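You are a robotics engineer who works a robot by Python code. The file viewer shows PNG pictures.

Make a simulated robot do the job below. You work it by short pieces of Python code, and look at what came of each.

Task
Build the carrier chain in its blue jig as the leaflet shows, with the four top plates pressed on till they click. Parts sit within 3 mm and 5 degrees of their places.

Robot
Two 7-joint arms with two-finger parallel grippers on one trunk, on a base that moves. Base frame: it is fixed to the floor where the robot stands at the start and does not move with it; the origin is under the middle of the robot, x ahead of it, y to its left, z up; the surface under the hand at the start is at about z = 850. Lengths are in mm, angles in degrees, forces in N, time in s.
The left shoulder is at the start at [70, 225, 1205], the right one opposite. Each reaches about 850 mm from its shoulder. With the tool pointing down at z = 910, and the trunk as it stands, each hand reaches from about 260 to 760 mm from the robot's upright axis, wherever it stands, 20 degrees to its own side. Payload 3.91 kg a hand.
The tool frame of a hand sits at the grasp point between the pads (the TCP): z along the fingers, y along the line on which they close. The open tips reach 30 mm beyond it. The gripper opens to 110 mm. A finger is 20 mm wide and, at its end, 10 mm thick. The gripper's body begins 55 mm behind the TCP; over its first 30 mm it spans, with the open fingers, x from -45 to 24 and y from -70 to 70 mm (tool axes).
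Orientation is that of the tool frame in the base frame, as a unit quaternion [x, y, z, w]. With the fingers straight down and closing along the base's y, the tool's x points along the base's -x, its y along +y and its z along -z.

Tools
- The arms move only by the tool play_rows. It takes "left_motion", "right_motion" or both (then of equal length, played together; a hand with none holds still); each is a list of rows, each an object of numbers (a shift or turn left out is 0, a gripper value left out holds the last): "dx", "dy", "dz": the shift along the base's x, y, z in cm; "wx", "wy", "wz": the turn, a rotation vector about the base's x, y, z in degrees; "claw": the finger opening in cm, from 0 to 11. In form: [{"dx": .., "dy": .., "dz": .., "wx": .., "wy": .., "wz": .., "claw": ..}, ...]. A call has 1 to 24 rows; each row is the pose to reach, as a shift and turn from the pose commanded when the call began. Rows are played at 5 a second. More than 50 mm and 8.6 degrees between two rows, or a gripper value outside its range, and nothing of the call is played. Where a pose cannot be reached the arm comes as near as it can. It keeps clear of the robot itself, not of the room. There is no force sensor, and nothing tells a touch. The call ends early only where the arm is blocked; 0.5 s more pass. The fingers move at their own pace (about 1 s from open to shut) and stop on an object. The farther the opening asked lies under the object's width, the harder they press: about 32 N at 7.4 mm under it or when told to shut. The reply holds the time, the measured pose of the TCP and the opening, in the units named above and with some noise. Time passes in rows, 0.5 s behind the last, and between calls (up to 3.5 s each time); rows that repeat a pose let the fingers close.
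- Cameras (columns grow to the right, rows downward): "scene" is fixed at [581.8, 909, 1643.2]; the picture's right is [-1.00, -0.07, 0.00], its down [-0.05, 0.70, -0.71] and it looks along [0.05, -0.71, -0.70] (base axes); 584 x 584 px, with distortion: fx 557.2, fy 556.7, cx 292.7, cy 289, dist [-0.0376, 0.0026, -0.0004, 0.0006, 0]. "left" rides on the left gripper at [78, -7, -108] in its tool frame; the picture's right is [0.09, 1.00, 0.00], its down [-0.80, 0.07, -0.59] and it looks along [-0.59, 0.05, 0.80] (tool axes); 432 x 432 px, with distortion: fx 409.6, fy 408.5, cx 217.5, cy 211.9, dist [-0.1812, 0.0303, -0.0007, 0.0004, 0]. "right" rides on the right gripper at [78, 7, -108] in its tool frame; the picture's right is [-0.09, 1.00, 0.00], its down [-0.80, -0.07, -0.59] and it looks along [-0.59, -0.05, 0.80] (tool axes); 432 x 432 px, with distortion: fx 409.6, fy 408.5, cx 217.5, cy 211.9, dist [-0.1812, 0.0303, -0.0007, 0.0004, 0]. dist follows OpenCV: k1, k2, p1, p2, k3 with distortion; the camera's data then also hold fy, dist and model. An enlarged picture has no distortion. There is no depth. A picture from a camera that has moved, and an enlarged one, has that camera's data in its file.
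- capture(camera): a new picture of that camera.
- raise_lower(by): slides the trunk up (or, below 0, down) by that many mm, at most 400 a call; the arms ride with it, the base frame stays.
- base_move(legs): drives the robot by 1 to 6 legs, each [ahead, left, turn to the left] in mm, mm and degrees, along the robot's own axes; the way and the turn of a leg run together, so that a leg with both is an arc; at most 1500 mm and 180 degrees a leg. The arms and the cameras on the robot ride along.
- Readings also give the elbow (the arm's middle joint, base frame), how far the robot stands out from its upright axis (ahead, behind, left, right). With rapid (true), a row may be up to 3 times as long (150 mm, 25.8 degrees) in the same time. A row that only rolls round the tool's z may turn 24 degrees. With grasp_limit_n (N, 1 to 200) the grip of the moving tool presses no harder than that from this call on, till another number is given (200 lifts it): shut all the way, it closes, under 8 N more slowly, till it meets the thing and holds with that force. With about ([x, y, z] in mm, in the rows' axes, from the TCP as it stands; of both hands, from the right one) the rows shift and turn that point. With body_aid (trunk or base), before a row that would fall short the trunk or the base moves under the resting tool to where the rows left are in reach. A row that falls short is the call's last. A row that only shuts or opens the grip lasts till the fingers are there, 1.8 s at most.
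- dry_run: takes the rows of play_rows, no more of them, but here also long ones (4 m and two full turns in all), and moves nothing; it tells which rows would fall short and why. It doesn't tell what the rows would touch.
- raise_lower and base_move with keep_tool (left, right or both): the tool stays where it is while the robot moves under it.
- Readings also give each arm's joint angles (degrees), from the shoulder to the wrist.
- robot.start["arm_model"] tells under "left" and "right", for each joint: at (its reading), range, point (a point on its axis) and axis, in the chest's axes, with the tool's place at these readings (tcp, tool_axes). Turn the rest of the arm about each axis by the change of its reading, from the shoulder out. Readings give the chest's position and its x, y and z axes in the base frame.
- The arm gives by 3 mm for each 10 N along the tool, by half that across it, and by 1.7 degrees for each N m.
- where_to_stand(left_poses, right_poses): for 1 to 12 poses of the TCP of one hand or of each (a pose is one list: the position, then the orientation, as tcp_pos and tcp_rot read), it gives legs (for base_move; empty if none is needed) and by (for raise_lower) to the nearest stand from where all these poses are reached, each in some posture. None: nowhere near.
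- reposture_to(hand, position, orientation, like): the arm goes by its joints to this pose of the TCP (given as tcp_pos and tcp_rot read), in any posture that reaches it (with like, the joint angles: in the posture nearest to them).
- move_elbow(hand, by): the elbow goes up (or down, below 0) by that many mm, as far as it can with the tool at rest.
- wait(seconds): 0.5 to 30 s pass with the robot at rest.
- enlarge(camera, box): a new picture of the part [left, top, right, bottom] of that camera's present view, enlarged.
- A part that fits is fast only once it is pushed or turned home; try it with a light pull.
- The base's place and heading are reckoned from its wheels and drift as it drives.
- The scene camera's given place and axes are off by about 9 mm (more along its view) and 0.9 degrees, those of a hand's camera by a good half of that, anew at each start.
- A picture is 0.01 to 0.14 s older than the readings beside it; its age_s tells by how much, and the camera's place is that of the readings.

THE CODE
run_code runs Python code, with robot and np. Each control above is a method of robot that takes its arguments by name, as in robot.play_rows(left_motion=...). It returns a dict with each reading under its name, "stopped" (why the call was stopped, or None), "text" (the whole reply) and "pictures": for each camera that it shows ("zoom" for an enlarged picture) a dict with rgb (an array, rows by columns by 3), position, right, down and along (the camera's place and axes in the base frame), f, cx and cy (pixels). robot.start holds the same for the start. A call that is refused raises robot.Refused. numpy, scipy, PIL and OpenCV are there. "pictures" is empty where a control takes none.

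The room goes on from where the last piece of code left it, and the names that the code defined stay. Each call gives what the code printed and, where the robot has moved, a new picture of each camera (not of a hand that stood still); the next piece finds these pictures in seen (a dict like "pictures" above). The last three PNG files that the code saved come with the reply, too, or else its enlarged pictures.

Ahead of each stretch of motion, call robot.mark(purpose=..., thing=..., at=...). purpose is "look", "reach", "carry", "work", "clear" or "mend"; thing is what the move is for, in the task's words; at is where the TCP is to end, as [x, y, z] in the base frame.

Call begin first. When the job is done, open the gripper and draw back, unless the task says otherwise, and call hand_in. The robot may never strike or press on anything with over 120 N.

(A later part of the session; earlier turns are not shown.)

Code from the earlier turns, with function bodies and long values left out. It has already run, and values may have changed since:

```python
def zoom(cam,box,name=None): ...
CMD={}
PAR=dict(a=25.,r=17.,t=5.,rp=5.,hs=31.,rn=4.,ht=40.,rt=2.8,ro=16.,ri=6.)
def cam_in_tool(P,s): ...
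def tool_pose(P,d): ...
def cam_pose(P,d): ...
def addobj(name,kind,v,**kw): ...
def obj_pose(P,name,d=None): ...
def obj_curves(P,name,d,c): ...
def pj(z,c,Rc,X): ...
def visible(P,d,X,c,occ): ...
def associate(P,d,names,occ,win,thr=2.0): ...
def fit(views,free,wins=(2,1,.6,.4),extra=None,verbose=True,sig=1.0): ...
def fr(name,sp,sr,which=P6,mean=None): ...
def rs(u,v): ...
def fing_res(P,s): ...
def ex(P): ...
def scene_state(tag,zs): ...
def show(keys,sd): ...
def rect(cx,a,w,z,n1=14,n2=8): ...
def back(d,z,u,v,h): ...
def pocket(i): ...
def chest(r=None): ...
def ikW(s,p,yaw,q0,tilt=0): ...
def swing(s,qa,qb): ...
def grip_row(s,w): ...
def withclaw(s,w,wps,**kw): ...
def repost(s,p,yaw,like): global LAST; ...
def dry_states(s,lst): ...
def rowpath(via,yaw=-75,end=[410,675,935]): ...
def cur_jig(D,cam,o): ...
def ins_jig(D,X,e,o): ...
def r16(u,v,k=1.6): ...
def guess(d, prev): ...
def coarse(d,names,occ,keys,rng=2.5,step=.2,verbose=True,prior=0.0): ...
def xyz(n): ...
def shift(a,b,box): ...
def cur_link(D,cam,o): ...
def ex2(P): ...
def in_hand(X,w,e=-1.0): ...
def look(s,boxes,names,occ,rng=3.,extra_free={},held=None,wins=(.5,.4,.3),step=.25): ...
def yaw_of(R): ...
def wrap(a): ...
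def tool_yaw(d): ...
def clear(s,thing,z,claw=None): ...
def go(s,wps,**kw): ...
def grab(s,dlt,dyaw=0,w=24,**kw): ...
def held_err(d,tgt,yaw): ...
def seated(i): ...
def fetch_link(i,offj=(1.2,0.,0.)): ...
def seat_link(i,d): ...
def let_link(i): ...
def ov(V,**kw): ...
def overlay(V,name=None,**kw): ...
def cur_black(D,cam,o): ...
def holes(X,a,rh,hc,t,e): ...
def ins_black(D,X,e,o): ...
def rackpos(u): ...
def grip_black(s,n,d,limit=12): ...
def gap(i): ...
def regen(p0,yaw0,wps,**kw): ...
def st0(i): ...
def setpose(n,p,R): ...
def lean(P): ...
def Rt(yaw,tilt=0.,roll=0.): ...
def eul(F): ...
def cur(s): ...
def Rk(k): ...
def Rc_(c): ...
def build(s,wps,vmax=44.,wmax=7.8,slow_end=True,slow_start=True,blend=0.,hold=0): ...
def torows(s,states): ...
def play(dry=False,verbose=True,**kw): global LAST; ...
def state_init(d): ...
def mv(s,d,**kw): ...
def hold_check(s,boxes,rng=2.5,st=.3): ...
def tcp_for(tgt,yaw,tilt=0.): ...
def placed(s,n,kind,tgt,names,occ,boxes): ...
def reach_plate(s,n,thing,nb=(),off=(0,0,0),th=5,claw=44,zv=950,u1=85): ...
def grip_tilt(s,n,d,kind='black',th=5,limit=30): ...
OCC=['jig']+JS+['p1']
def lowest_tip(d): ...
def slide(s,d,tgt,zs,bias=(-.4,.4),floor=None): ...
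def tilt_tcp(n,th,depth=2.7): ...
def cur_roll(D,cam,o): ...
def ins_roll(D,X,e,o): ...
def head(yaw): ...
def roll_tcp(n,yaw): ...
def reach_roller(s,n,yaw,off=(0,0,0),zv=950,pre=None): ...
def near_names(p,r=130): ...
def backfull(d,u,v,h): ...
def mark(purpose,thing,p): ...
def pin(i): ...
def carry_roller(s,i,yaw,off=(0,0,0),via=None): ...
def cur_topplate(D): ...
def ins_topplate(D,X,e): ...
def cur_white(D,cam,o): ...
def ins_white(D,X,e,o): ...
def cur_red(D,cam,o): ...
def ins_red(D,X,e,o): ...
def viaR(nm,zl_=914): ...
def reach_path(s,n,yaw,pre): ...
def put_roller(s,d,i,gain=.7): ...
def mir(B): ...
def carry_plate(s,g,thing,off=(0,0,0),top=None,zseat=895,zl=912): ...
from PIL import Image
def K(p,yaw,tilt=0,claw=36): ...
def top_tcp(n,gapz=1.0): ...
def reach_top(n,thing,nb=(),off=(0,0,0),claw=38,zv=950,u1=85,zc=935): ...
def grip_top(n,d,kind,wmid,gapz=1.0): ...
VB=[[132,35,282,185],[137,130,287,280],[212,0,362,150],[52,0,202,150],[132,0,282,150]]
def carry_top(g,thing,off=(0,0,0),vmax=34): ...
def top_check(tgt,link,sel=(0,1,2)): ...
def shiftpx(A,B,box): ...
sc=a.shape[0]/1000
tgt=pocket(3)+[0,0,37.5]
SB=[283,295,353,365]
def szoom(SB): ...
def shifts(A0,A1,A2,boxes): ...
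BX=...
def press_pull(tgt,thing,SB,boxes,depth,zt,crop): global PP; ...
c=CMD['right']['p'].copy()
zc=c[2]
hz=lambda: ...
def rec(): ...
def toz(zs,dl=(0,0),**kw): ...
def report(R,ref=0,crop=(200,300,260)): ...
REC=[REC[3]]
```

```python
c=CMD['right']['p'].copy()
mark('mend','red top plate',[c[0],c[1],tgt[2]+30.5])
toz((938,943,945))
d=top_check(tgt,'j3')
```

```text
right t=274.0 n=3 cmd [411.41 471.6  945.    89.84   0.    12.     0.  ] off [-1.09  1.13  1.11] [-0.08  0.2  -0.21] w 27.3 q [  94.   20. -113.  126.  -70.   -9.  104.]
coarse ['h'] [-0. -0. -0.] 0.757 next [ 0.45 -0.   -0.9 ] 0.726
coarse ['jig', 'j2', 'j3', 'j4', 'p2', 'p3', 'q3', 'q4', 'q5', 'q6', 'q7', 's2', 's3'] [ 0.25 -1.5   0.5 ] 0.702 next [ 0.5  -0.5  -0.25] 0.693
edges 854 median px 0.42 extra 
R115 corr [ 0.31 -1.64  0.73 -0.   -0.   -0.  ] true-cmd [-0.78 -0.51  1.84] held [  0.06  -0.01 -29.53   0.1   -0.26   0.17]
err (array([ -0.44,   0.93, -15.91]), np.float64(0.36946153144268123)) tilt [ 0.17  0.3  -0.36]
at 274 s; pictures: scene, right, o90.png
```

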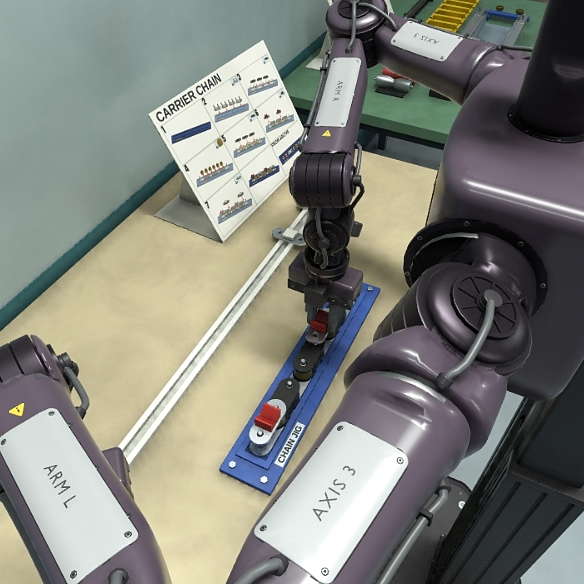

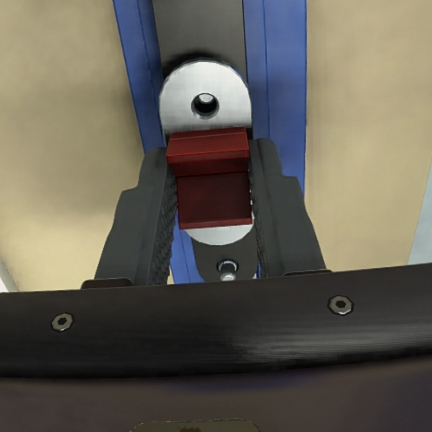

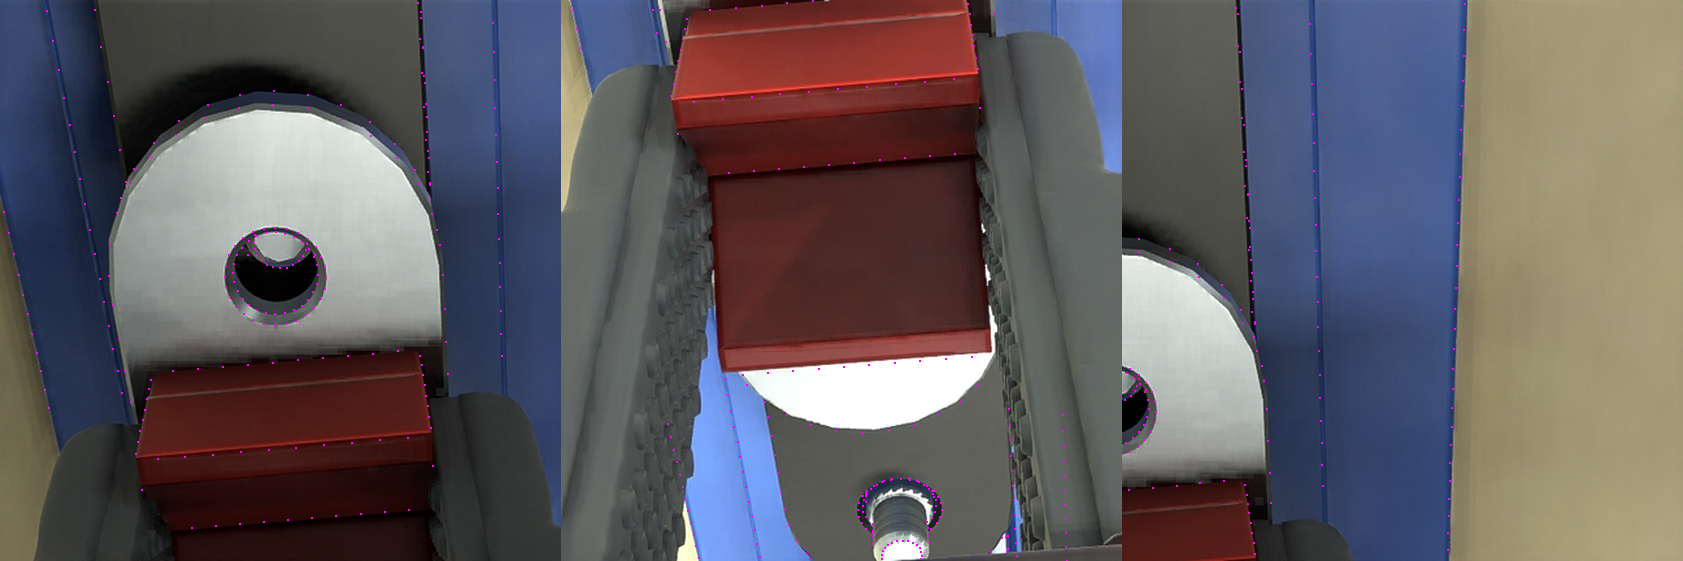

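```python
ZC=REC[0][2]   # close-up of the locked state
toz((942,939,936,933,930.2),(-.2,.3),yaw=.2);REC=[];rec()
h=shiftpx(ZC,REC[-1][2],[165,230,280,348]);print('pin in hole vs locked',h)
assert h[1]>.9 and abs(h[0][1])<20
mark('work','red top plate',[c[0],c[1],tgt[2]+30.5])
toz((927,923,919,919));rec()
toz((925,929.5,931.8,931.8));rec()
report(REC,ref=1)
```

```text
right t=275.3 n=5 cmd [411.21 471.9  930.2   90.04   0.    12.     0.  ] off [-1.51  0.12  1.17] [-0.31  0.13  0.08] w 27.3 q [  93.   19. -115.  124.  -69.  -11.  103.]
pin in hole vs locked (array([  3.  , -15.75]), 0.98)
right t=276.1 n=4 cmd [411.21 471.9  919.    90.04   0.    12.     0.  ] off [-1.17  0.17 12.48] [-0.13 -0.05  0.08] w 27.3 q [  92.   19. -115.  124.  -69.  -12.  102.]
right t=277.0 n=4 cmd [411.21 471.9  931.8   90.04   0.    12.     0.  ] off [-0.88  0.58 -0.48] [-0.06  0.05  0.19] w 27.3 q [  92.   19. -115.  125.  -69.  -12.  103.]
930.2 (array([-0.86, -2.18]), 0.984) (array([-0.1 , -0.97]), 0.987) (array([-1.14,  0.62]), 0.963) hand pin (array([ -0.84, -15.41]), 0.979)
919.0 (array([-0.02,  0.01]), 1.0) (array([ 0.07, -0.03]), 0.998) (array([-0.01,  0.11]), 0.998) hand pin (array([ 0.  , -0.02]), 1.0)
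931.8 (array([ 0.64, -0.05]), 0.996) (array([ 0.89, -0.01]), 0.991) (array([0.06, 0.89]), 0.978) hand pin (array([-0.06, -0.02]), 0.999)
at 277 s; pictures: scene, right, za.png, zb.png
```

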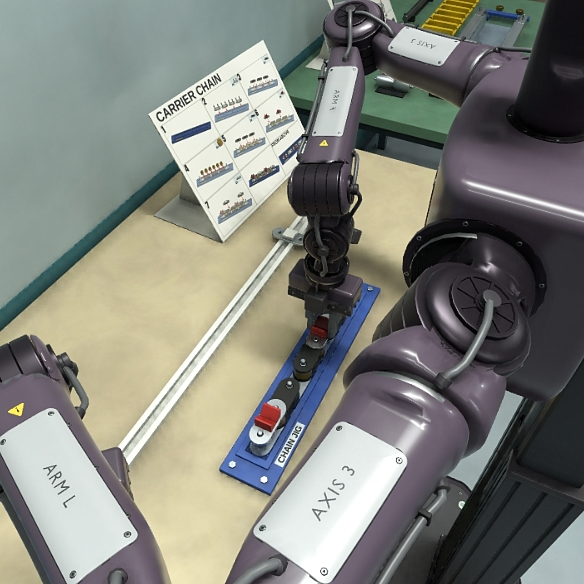

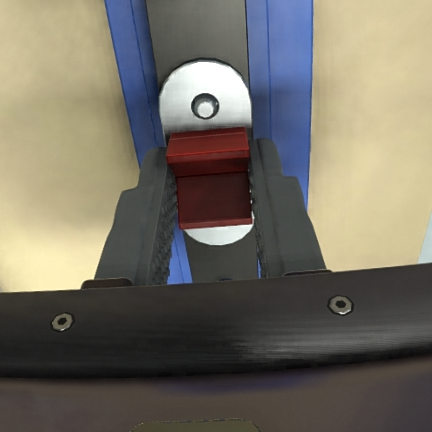

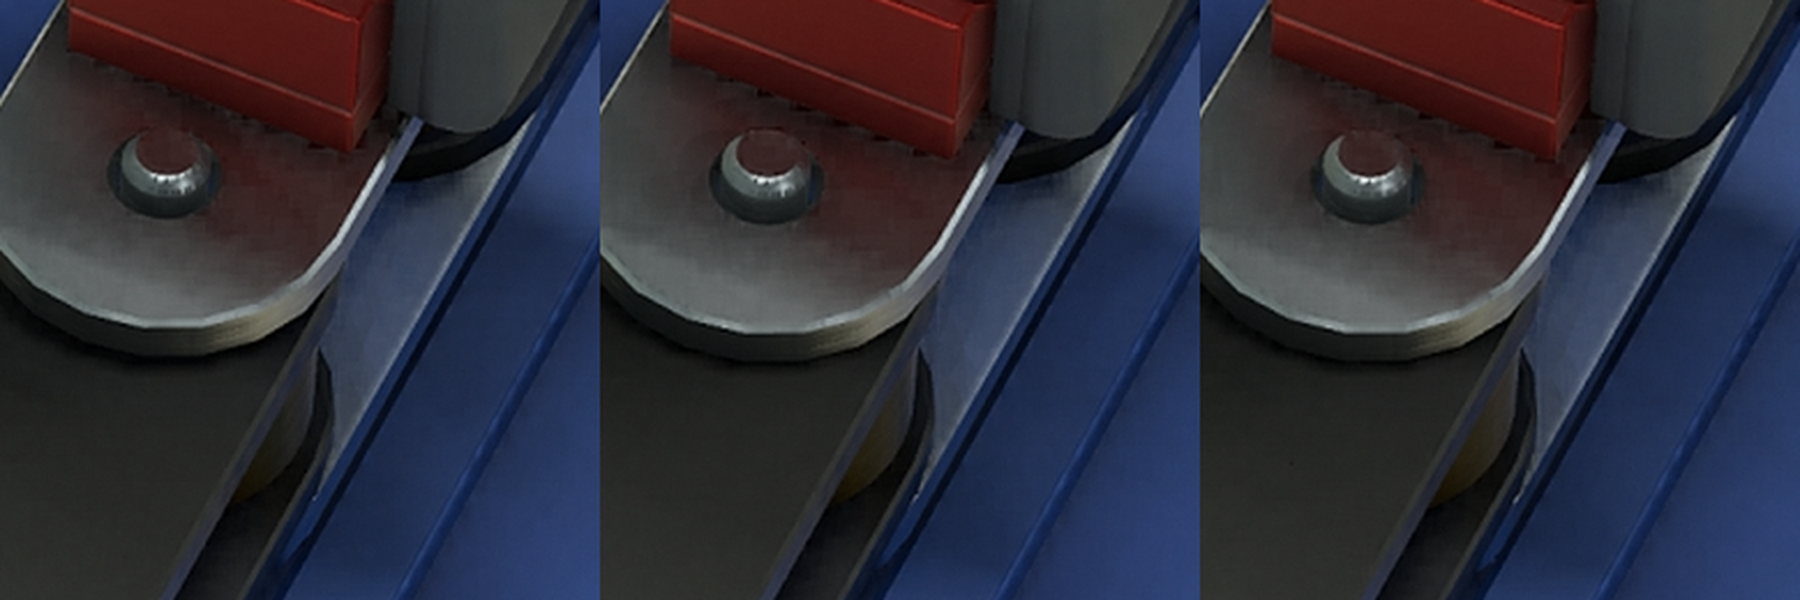

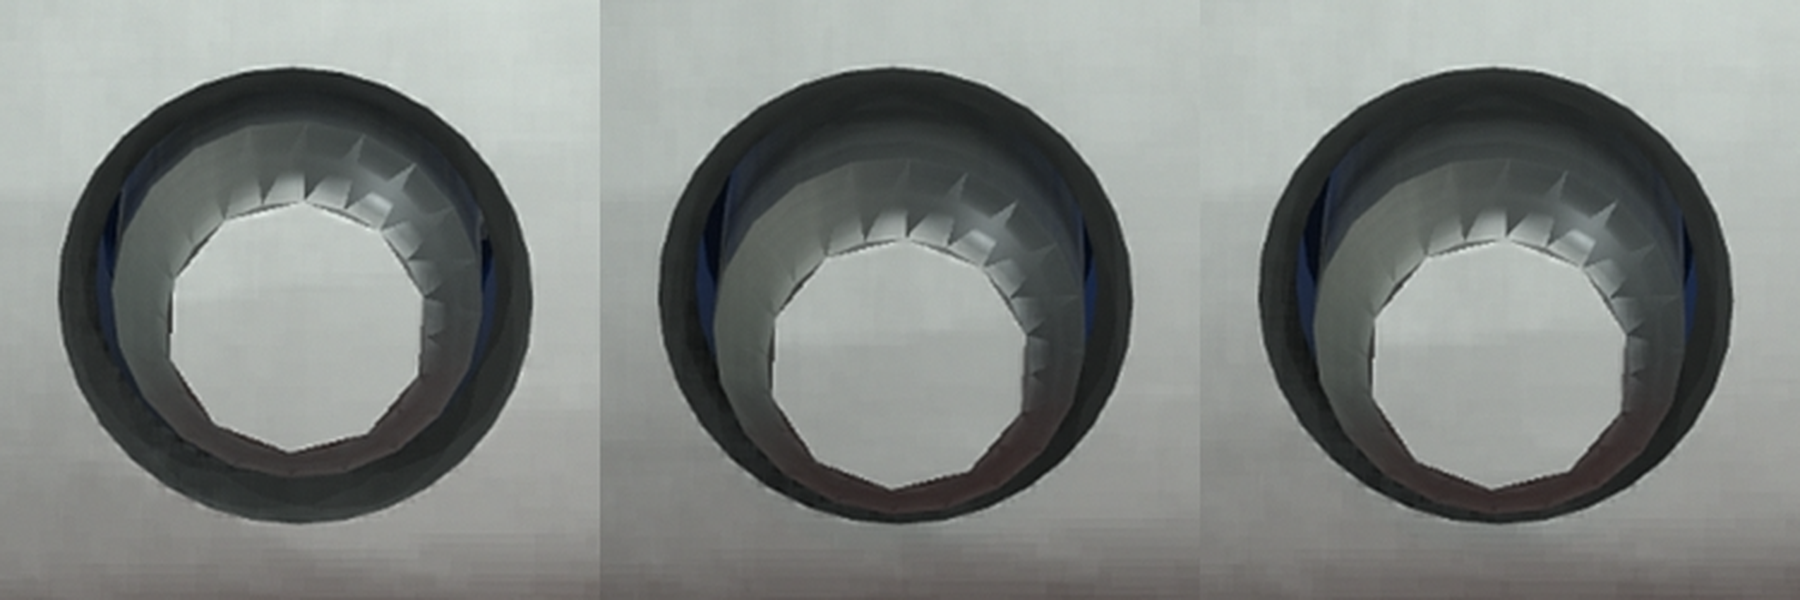

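```python
mark('clear','red top plate',[*CMD['right']['p'][:2],962])
r=play(right=[grip_row('right',38)])
nm=near_names(tgt,150)
d=placed('right','v3','red',tgt,nm,nm,VB);OCC.append('v3')
A=szoom(SB)
for k in('plate','pin'):print(k,shiftpx(REC[1][1],A,[int(v*sc) for v in BX[k]]))
r=clear('right','red top plate',962)
d=reach_top('t1','white top plate',[],off=(-.8,1.2,-.5),claw=36,zc=928)
print('to go',top_tcp('t1')-tool_pose(PAR,d)[0],wrap(PAR['t1.rz']-tool_yaw(d)))
```

```text
right t=277.8 n=1 cmd [411.21 471.9  931.8   90.04   0.    38.     0.  ] off [-0.91  0.97  0.39] [-0.14  0.17  0.2 ] w 37.7 q [  92.   19. -114.  125.  -69.  -11.  103.]
coarse ['jig', 'j2', 'j3', 'j4', 'p2', 'p3', 'q3', 'q4', 'q5', 'q6', 'q7', 's2', 's3'] [-0.25  0.25  1.  ] 0.707 next [-0.25 -0.5   1.75] 0.693
edges 396 median px 0.47 extra 
R116 corr [-0.09  0.27  0.83 -0.02  0.02  0.03] true-cmd [-1.    1.24  1.22]
coarse ['v3'] [-0.    0.3  -0.45] 0.769 next [ 0.15  0.75 -1.35] 0.751
edges 472 median px 0.37 extra 
seat v3 [ 0.13  0.35 -0.56] [-0.22 -0.33 90.08]
plate (array([1.97, 0.85]), 0.987)
pin (array([2.12, 0.74]), 0.987)
right t=278.5 n=1 cmd [411.21 471.9  962.    90.04   0.    38.     0.  ] off [-1.8   0.44  1.05] [-0.13  0.17  0.17] w 37.7 q [  97.   20. -111.  128.  -71.   -6.  106.]
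right t=281.7 n=14 cmd [591.09 233.39 906.61   0.28   0.    36.     0.  ] off [-1.59 -0.27  0.86] [-0.01  0.24  0.25] w 35.6 q [  91.   53. -115.   96.  -66.   -2.  132.]
coarse ['t1', 'rail'] [ 2.25 -0.75 -0.5 ] 0.671 next [ 1.75 -0.75  0.5 ] 0.65
edges 408 median px 0.38 extra 
R117 corr [ 2.35 -0.66 -0.86  0.02 -0.02 -0.03] true-cmd [ 0.75 -0.93 -0.  ]
to go [ 0.1 -0.1 -8.5] -0.3093157223528493
at 282 s; pictures: scene, right, o91.png, o92.png
```

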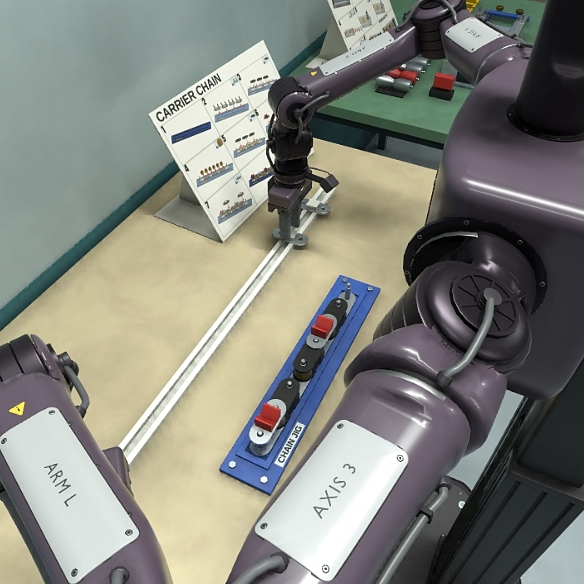

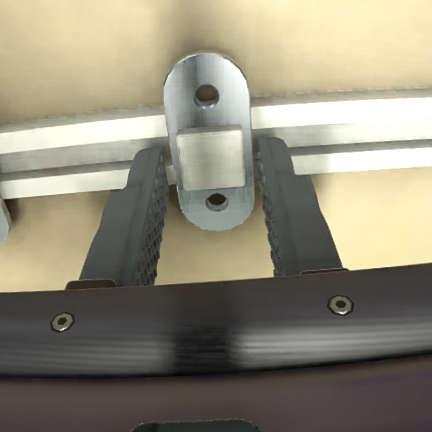

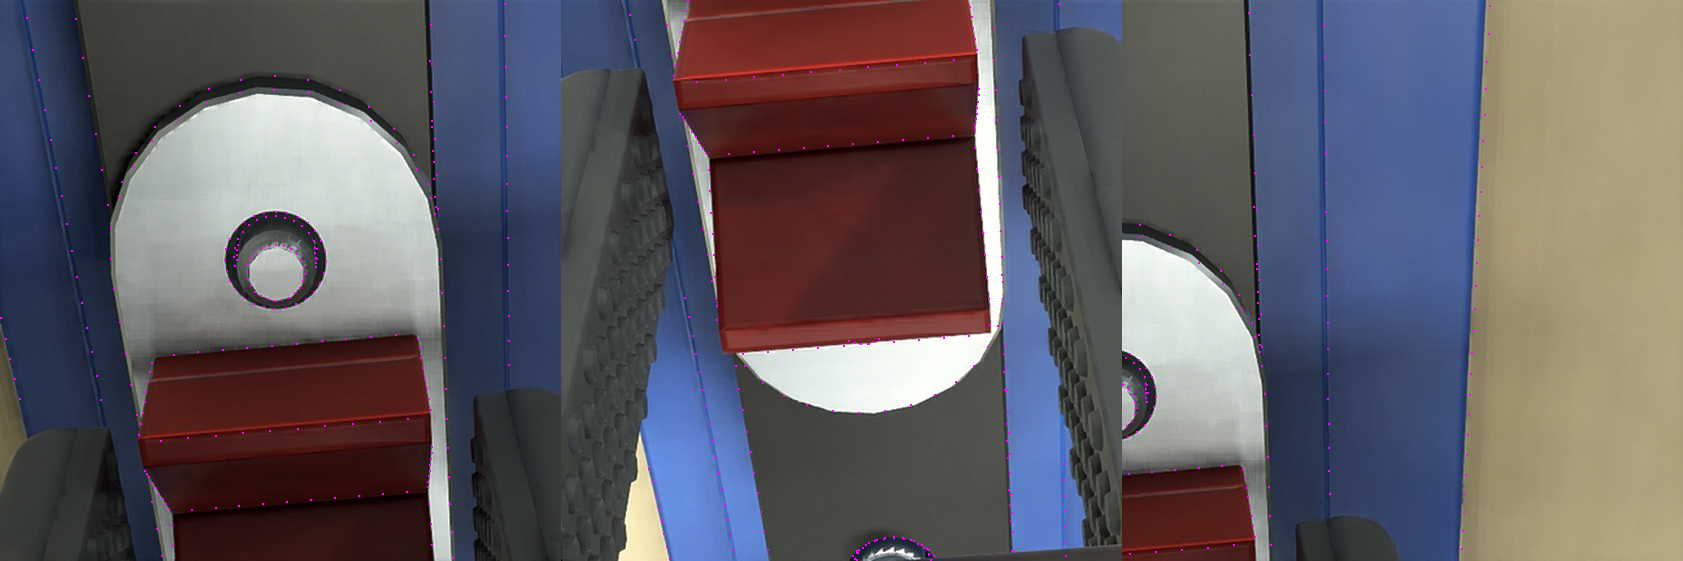

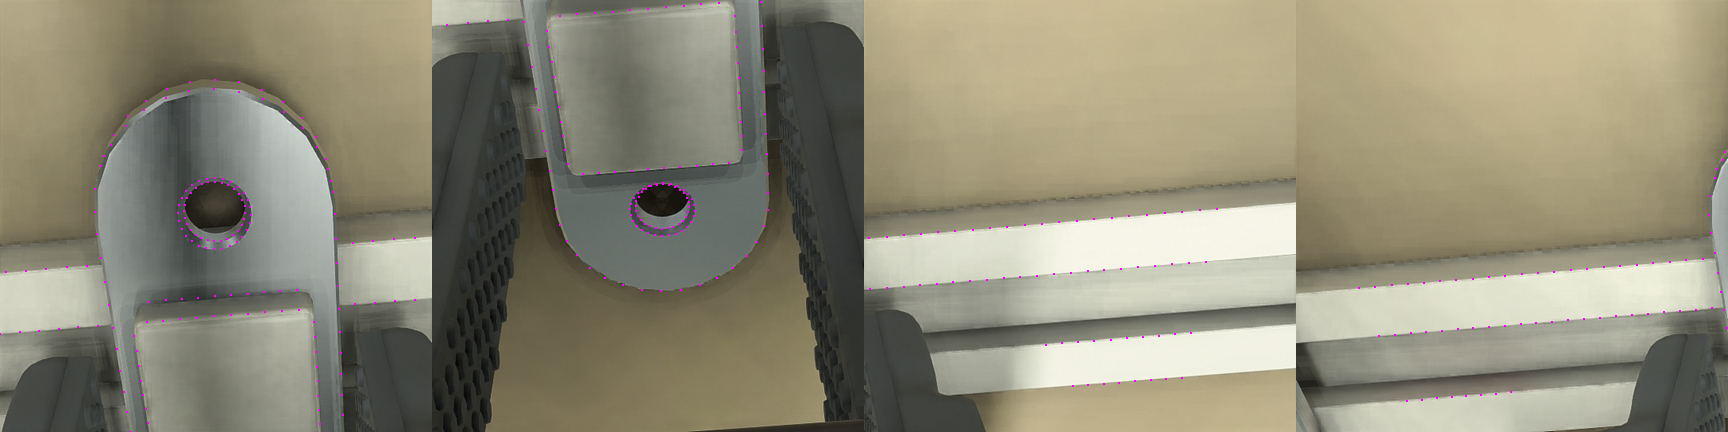

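```python
d=grip_top('t1',d,'white',31,gapz=-.3)
```

```text
grasp step [ 0.1 -0.1 -9.8] -0.3093157223528493
right t=282.9 n=4 cmd [591.17 233.3  896.81  -0.03   0.    12.     0.  ] off [-1.72 -1.68  0.61] [ 0.16  0.04 -0.08] w 25.0 q [  89.   53. -115.   95.  -64.   -3.  132.]
coarse ['h'] [ 0.3 -0.1  0.5] 0.668 next [-0.1 -0.1  1.5] 0.625
edges 211 median px 0.45 extra 
held [  0.23  -0.04 -29.9   -0.05  -0.08   0.14]
at 283 s; pictures: scene, right, o93.png
```

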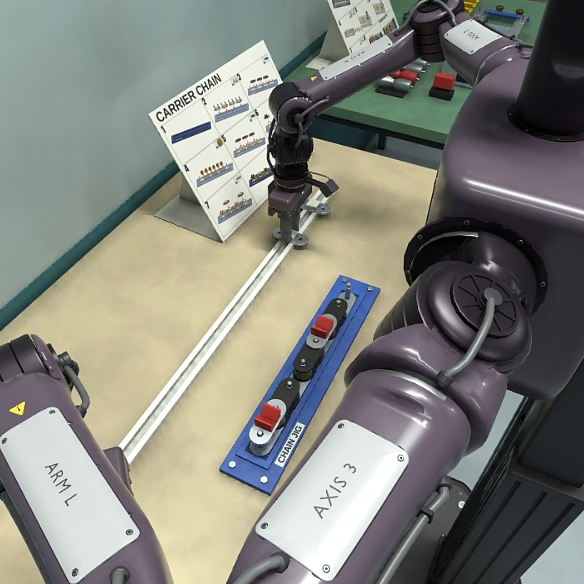

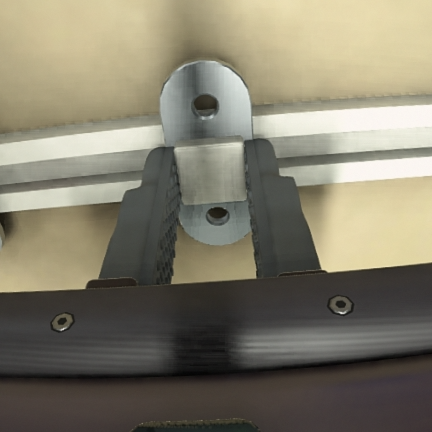

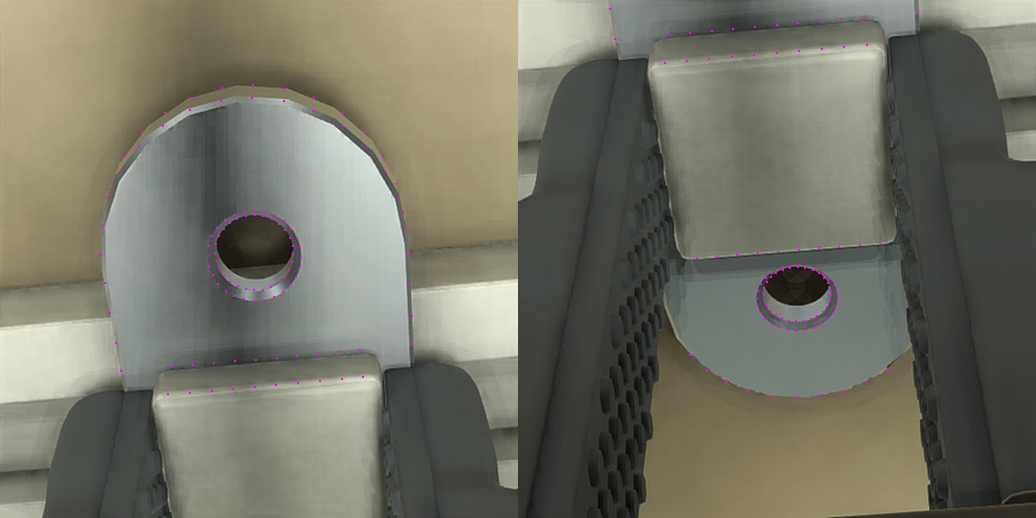

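```python
d=carry_top(pocket(2),'white top plate',off=(1.2,0,-1.2))
```

```text
right t=286.4 n=15 cmd [410.99 571.8  942.4   90.15   0.    12.     0.  ] off [-0.1   1.63  1.23] [0.09 0.17 0.13] w 25.0 q [  93.    0. -109.  111.  -71.   -4.  110.]
coarse ['h'] [-0. -0. -0.] 0.74 next [-0.45 -0.    0.9 ] 0.694
coarse ['jig', 'j1', 'j2', 'j3', 'p1', 'p2', 'p3', 'q2', 'q3', 'q4', 'q5', 'q6', 's1', 's2', 's3', 'v1', 'v3'] [-0.25 -0.75  0.5 ] 0.694 next [-0.25 -1.5   1.25] 0.677
edges 808 median px 0.38 extra 
R119 corr [-0.23 -0.88  0.69 -0.02  0.04  0.04] true-cmd [-0.33  0.76  1.92] held [  0.18  -0.04 -29.85  -0.08  -0.02   0.16]
(array([ -0.75,  -0.74, -50.57]), np.float64(-0.3117438976869664)) tilt [0.09 0.13 0.32]
at 286 s; pictures: scene, right, o94.png
```

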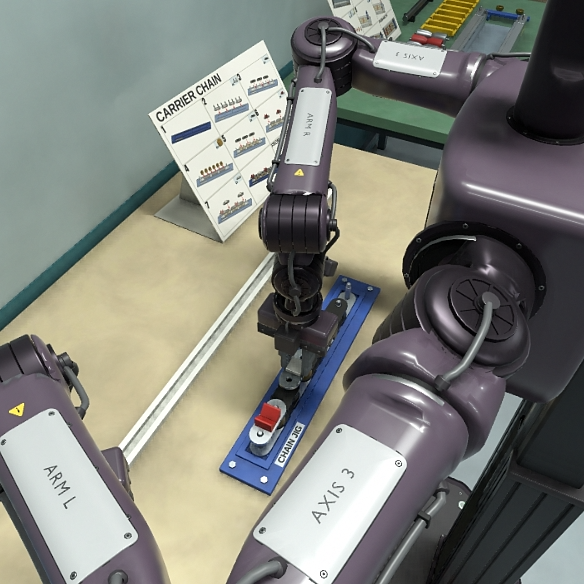

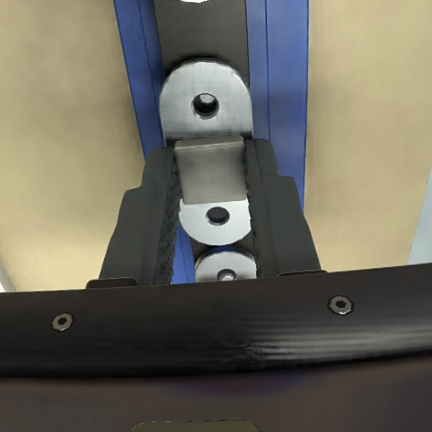

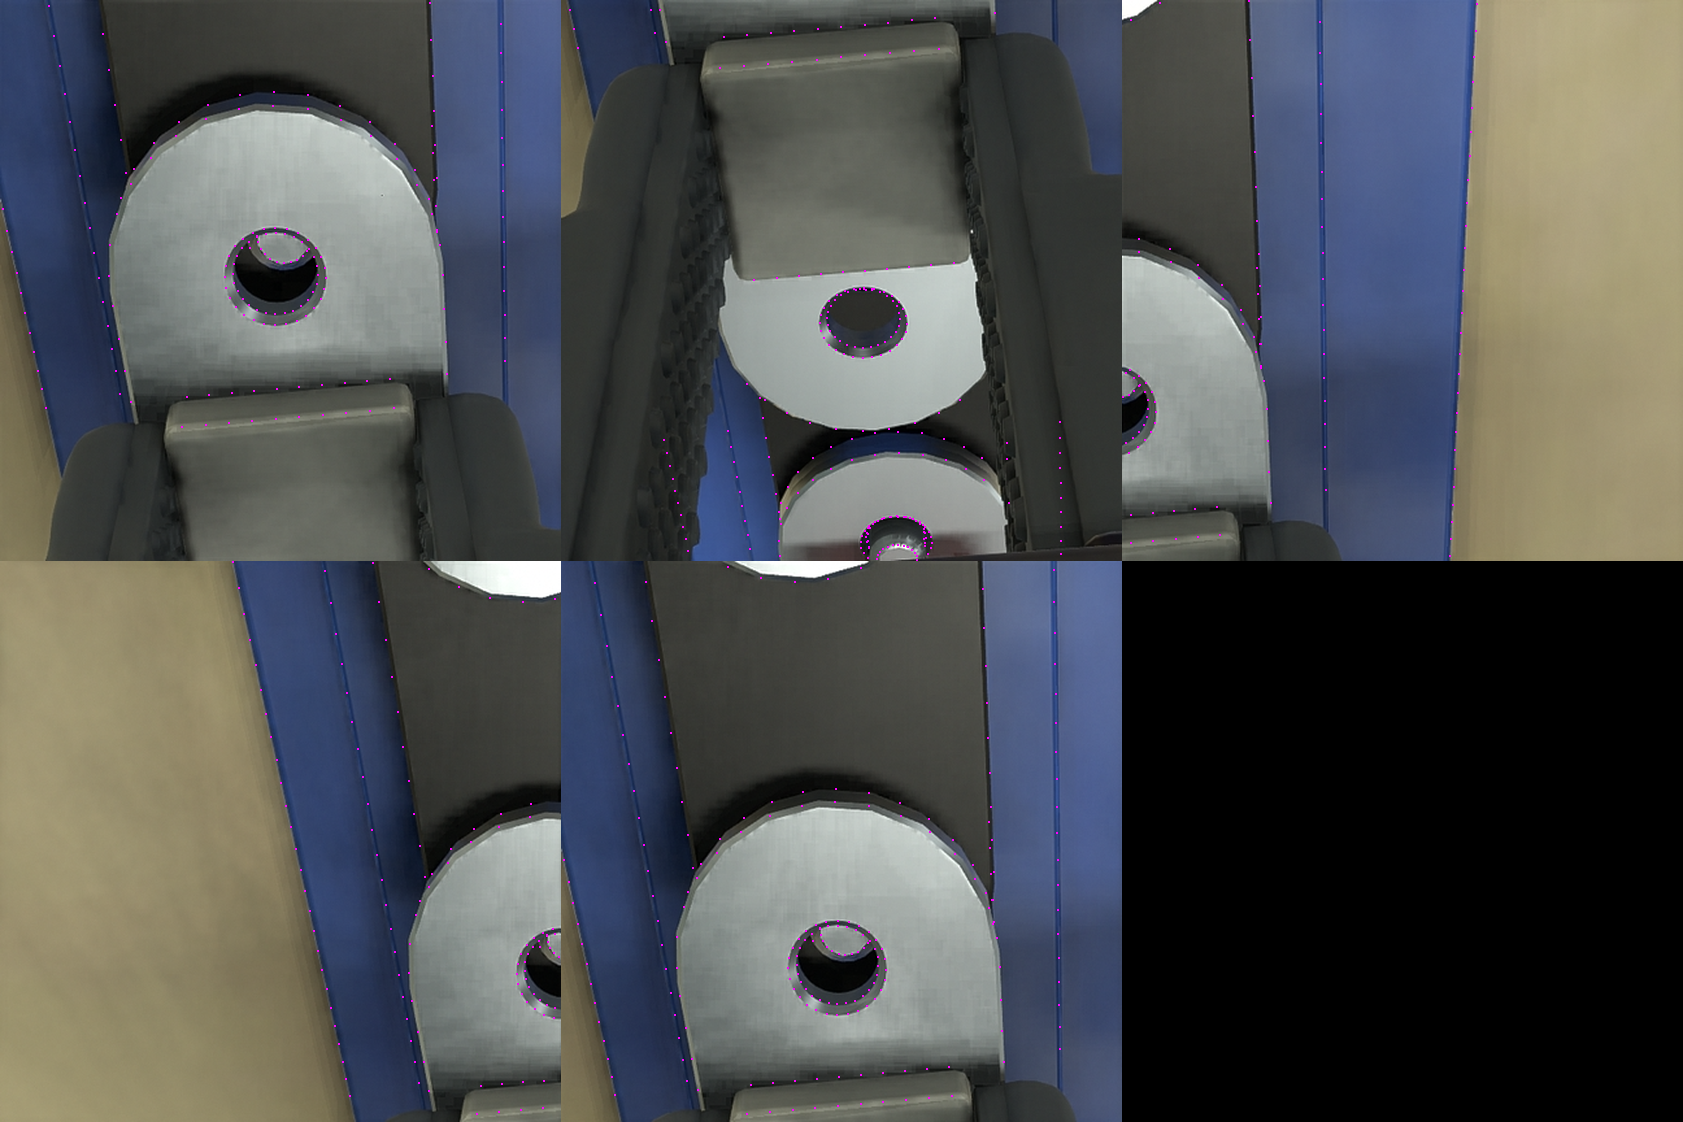

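```python
tgt=pocket(2)+[0,0,37.5]
zfree=CMD['right']['p'][2]+held_err(d,tgt,PAR['jig.rz'])[0][2];print('cmd z for seat',zfree)
r=slide('right',d,tgt+[0,0,.5],(-2,-4.5,-7,-10),bias=(.1,.15))
d=top_check(tgt,'j2')
SB=[262,335,332,405]
Image.fromarray(szoom(SB)).resize((1000,1000),Image.LANCZOS).save('za.png')
print(shiftpx(ZC,hz(),[165,230,280,348]))
```

```text
cmd z for seat 929.3332246564107
slide [-0.65 -0.59  0.  ] -12.367898131284324
right t=287.6 n=5 cmd [410.33 571.21 930.03  89.84   0.    12.     0.  ] off [0.19 0.82 2.32] [0.1  0.08 0.38] w 25.0 q [  92.    0. -111.  111.  -70.   -6.  109.]
coarse ['h'] [-0.   -0.   -0.15] 0.74 next [-0.45 -0.    0.75] 0.711
coarse ['jig', 'j1', 'j2', 'j3', 'p1', 'p2', 'p3', 'q2', 'q3', 'q4', 'q5', 'q6', 's1', 's2', 's3', 'v1', 'v3'] [-0.5  -0.5   0.25] 0.69 next [-0.5   0.   -0.75] 0.676
edges 779 median px 0.47 extra 
R120 corr [-0.47 -0.49  0.27 -0.    0.06  0.04] true-cmd [-0.28  0.33  2.59] held [  0.12  -0.04 -29.86  -0.09  -0.01   0.13]
err (array([-0.2 ,  0.32, -1.36]), np.float64(-0.22577437974378256)) tilt [0.1  0.05 0.24]
(array([ 7.52, -0.98]), 0.915)
at 288 s; pictures: scene, right, o95.png, za.png
```

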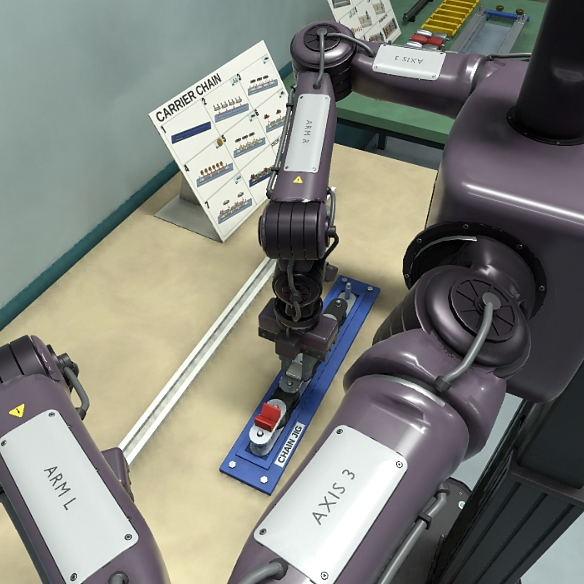

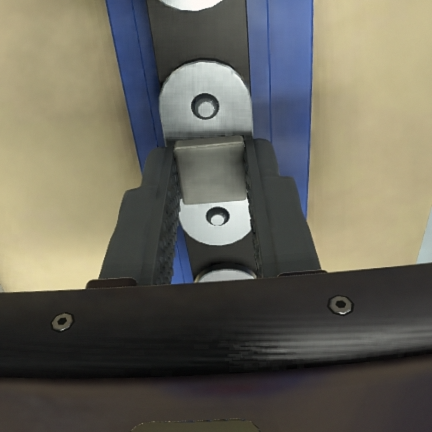

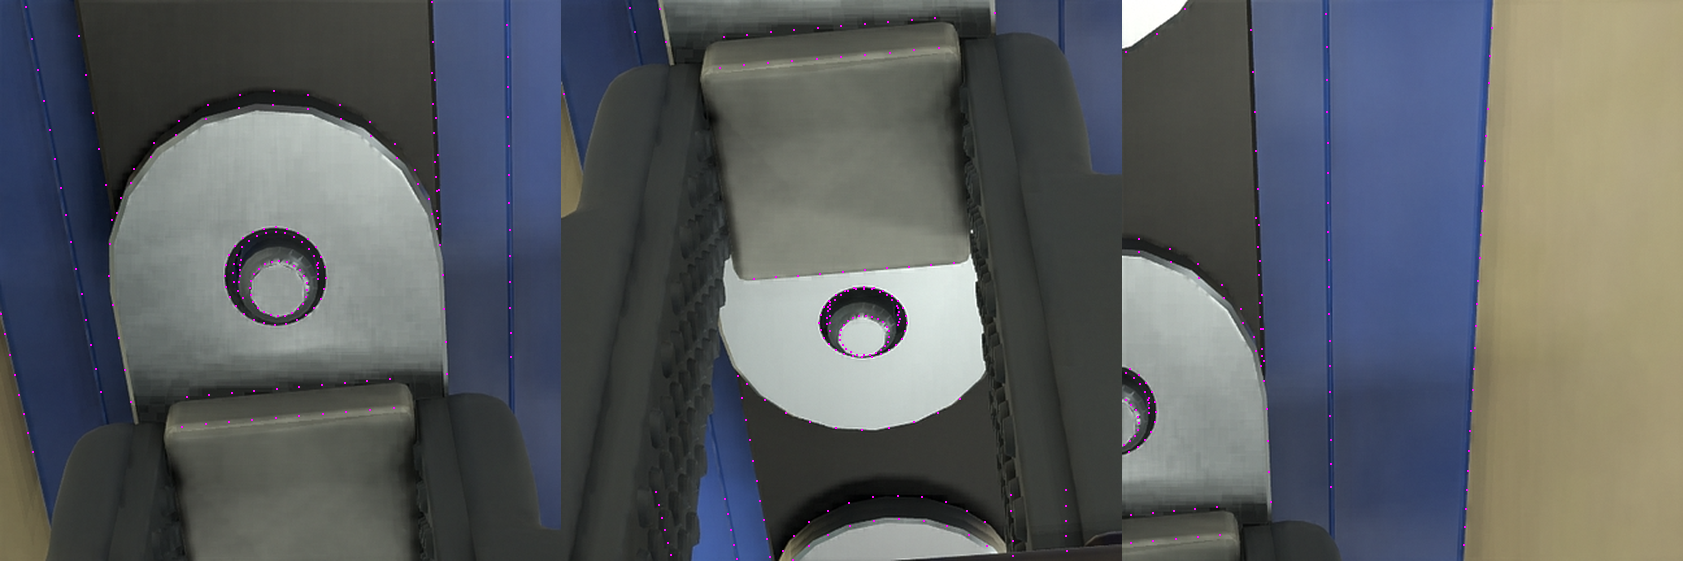

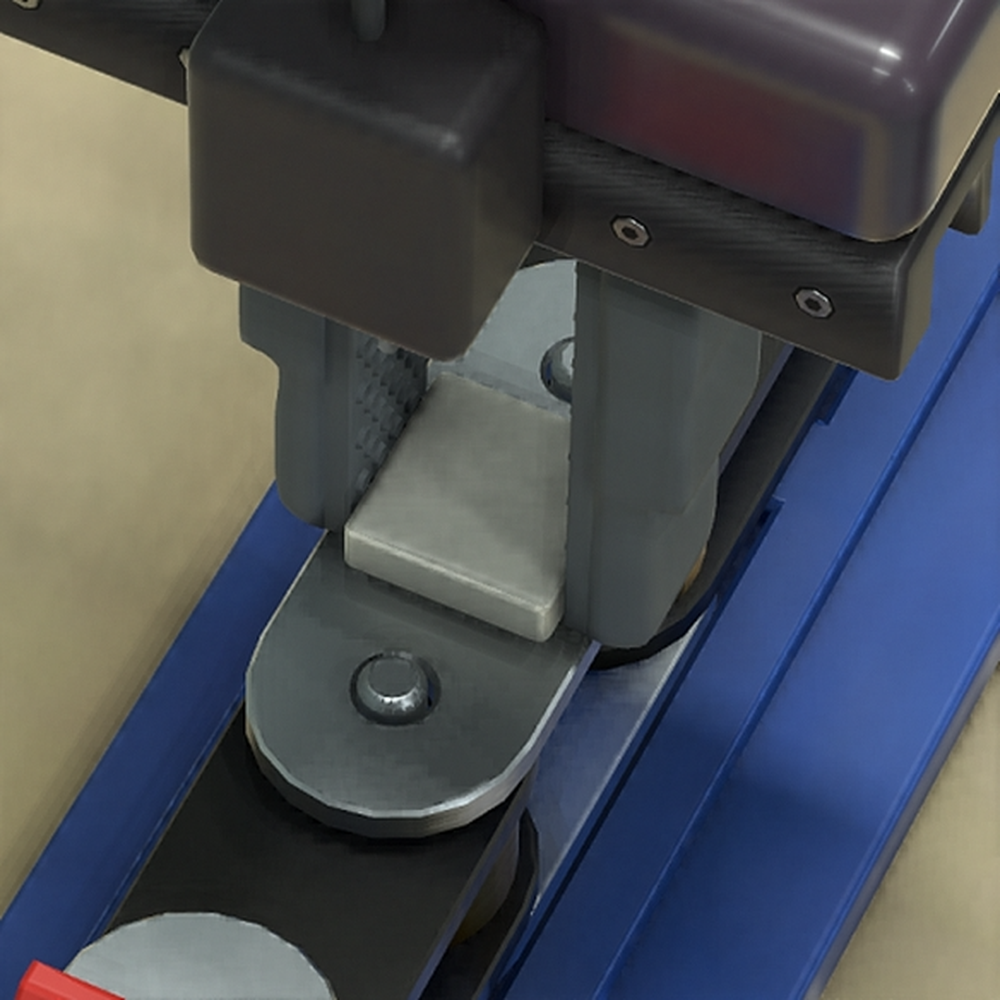

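```python
c=CMD['right']['p'].copy();REC=[];rec()
BX=dict(plate=(245,700,540,850),pin=(365,655,420,705),link=(560,680,680,820))
mark('work','white top plate',[c[0],c[1],tgt[2]+30])
toz((927,923,918.5,918.5));rec()
toz((924.5,929,931.2,931.2));rec()
report(REC,ref=1,crop=(130,290,260))
```

```text
right t=288.4 n=4 cmd [410.33 571.21 918.5   89.84   0.    12.     0.  ] off [-0.94  1.54 12.34] [ 0.07 -0.12  0.2 ] w 25.0 q [  92.   -0. -111.  110.  -70.   -6.  109.]
right t=289.3 n=4 cmd [410.33 571.21 931.2   89.84   0.    12.     0.  ] off [-0.82  1.37 -0.26] [ 0.08 -0.05  0.18] w 25.0 q [  92.    0. -111.  111.  -70.   -6.  109.]
930.0332246564108 (array([-0.09, -4.73]), 0.939) (array([-0.59, -0.28]), 0.96) (array([-0.08, -1.08]), 0.956) hand pin (array([ 2.55, -3.14]), 0.989)
918.5 (array([ 0.05, -0.01]), 0.999) (array([ 0.01, -0.1 ]), 0.997) (array([-0.  ,  0.05]), 0.999) hand pin (array([-0.02, -0.03]), 1.0)
931.2 (array([-0.04, -1.2 ]), 0.996) (array([-0.1 , -1.32]), 0.984) (array([ 0.22, -0.81]), 0.993) hand pin (array([ 0.35, -0.08]), 0.997)
at 289 s; pictures: scene, za.png, zb.png
```

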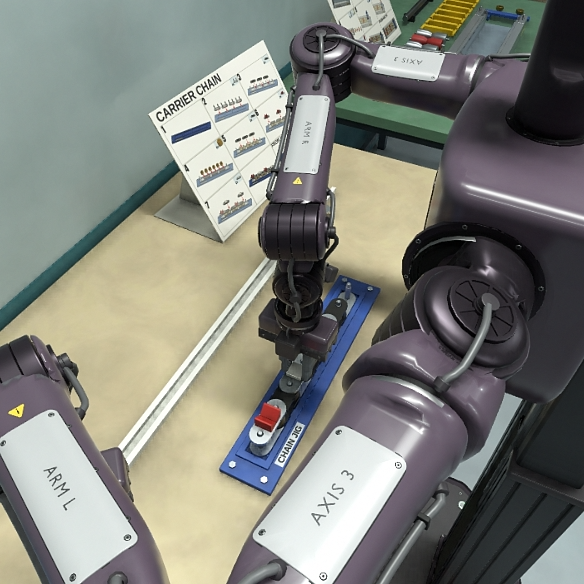

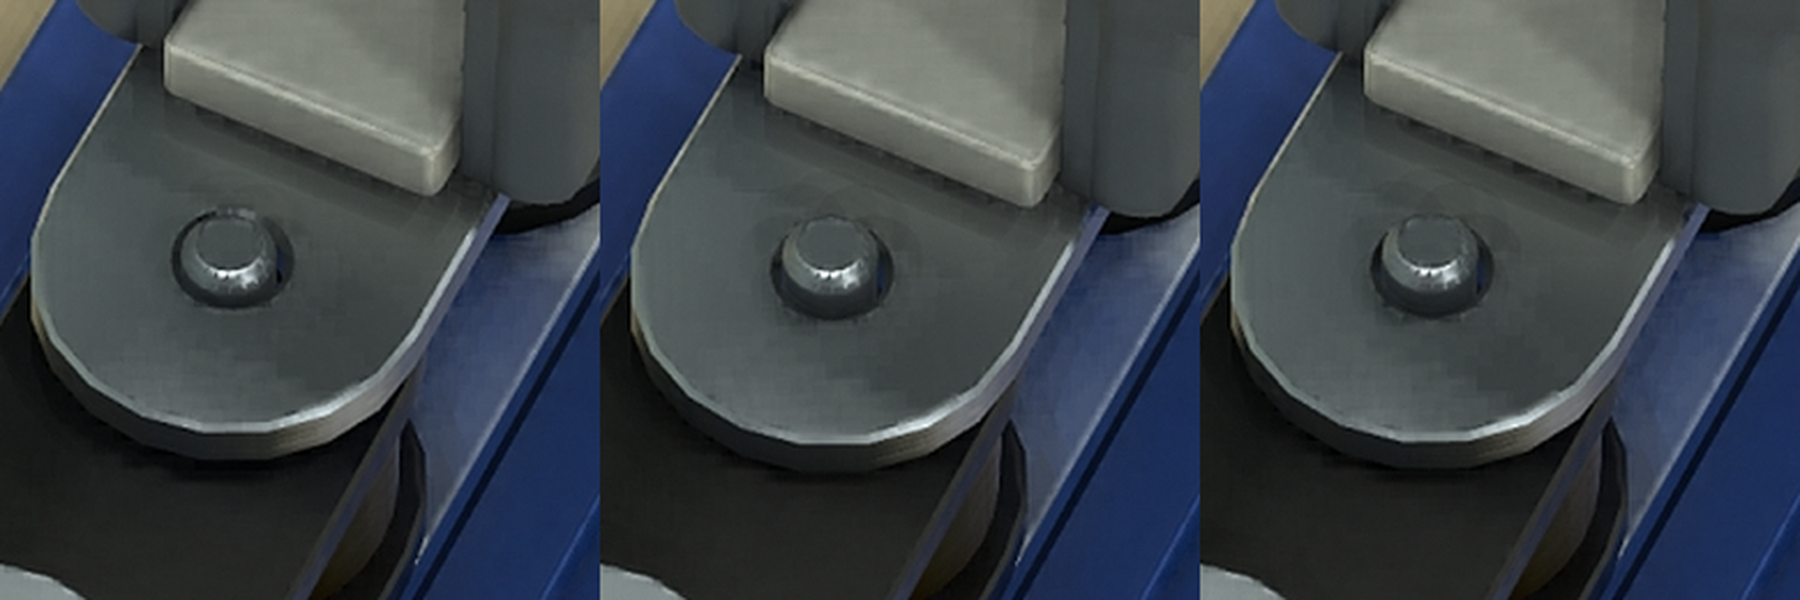

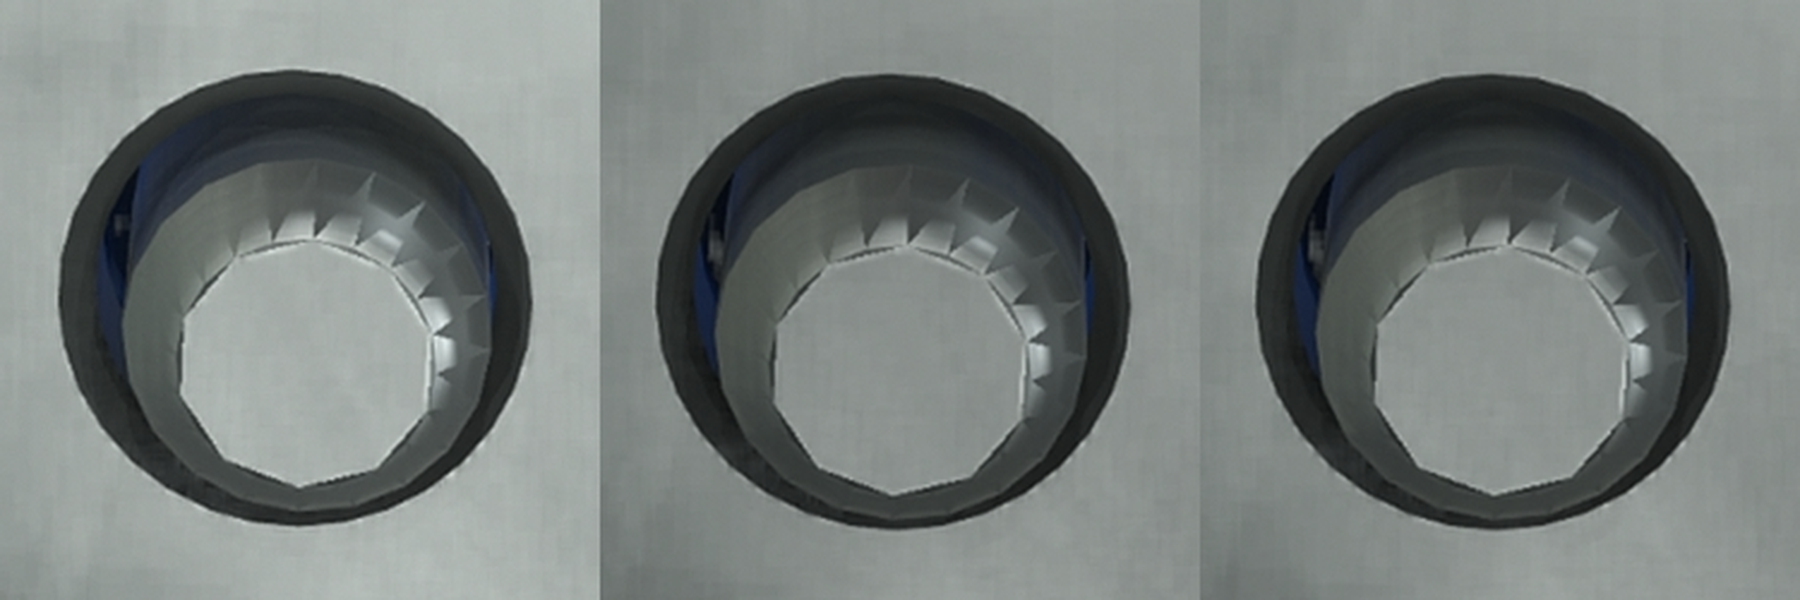

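```python
mark('clear','white top plate',[*CMD['right']['p'][:2],962])
r=play(right=[grip_row('right',36)])
nm=near_names(tgt,150)
d=placed('right','v2','white',tgt,nm,nm,VB);OCC.append('v2')
r=clear('right','white top plate',962)
d=reach_top('t3','white top plate',[],off=(-.8,1.2,-.5),claw=36,zc=928)
print('to go',top_tcp('t3')-tool_pose(PAR,d)[0],wrap(PAR['t3.rz']-tool_yaw(d)))
```

```text
right t=290.2 n=1 cmd [410.33 571.21 931.2   89.84   0.    36.     0.  ] off [-0.75 -0.07  0.96] [ 0.05 -0.05  0.16] w 36.4 q [  92.    0. -111.  111.  -70.   -6.  109.]
coarse ['jig', 'j1', 'j2', 'j3', 'p1', 'p2', 'p3', 'q2', 'q3', 'q4', 'q5', 'q6', 's1', 's2', 's3', 'v1', 'v3'] [ 0.25 -0.25  1.  ] 0.714 next [0.25 0.25 0.  ] 0.697
edges 460 median px 0.56 extra 
R121 corr [ 0.31 -0.03  0.47 -0.01 -0.02  0.08] true-cmd [-0.44 -0.1   1.43]
coarse ['v2'] [ 0.3   0.15 -0.15] 0.727 next [ 0.3   0.45 -1.2 ] 0.702
edges 427 median px 0.3 extra 
seat v2 [ 0.27  0.07 -0.04] [-0.39 -0.55 90.32]
right t=290.8 n=1 cmd [410.33 571.21 962.    89.84   0.    36.     0.  ] off [-0.85  1.49  1.35] [ 0.04 -0.05  0.16] w 36.4 q [  97.    0. -108.  114.  -71.   -1.  112.]
right t=294.8 n=14 cmd [591.54 113.18 906.61   0.3    0.    36.     0.  ] off [-0.48  0.21  1.33] [-0.3   0.18  0.19] w 36.4 q [  98.   63. -124.   88.  -63.    4.  115.]
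coarse ['t3', 'rail'] [ 2.   -1.25  0.  ] 0.653 next [ 2.5  -1.25 -1.  ] 0.636
edges 410 median px 0.34 extra 
R122 corr [ 2.2  -1.02 -0.53  0.02 -0.02 -0.03] true-cmd [ 1.72 -0.81  0.8 ]
to go [-0.81 -0.13 -9.3 ] -0.24535177893558568
at 295 s; pictures: scene, right, o96.png, o97.png
```

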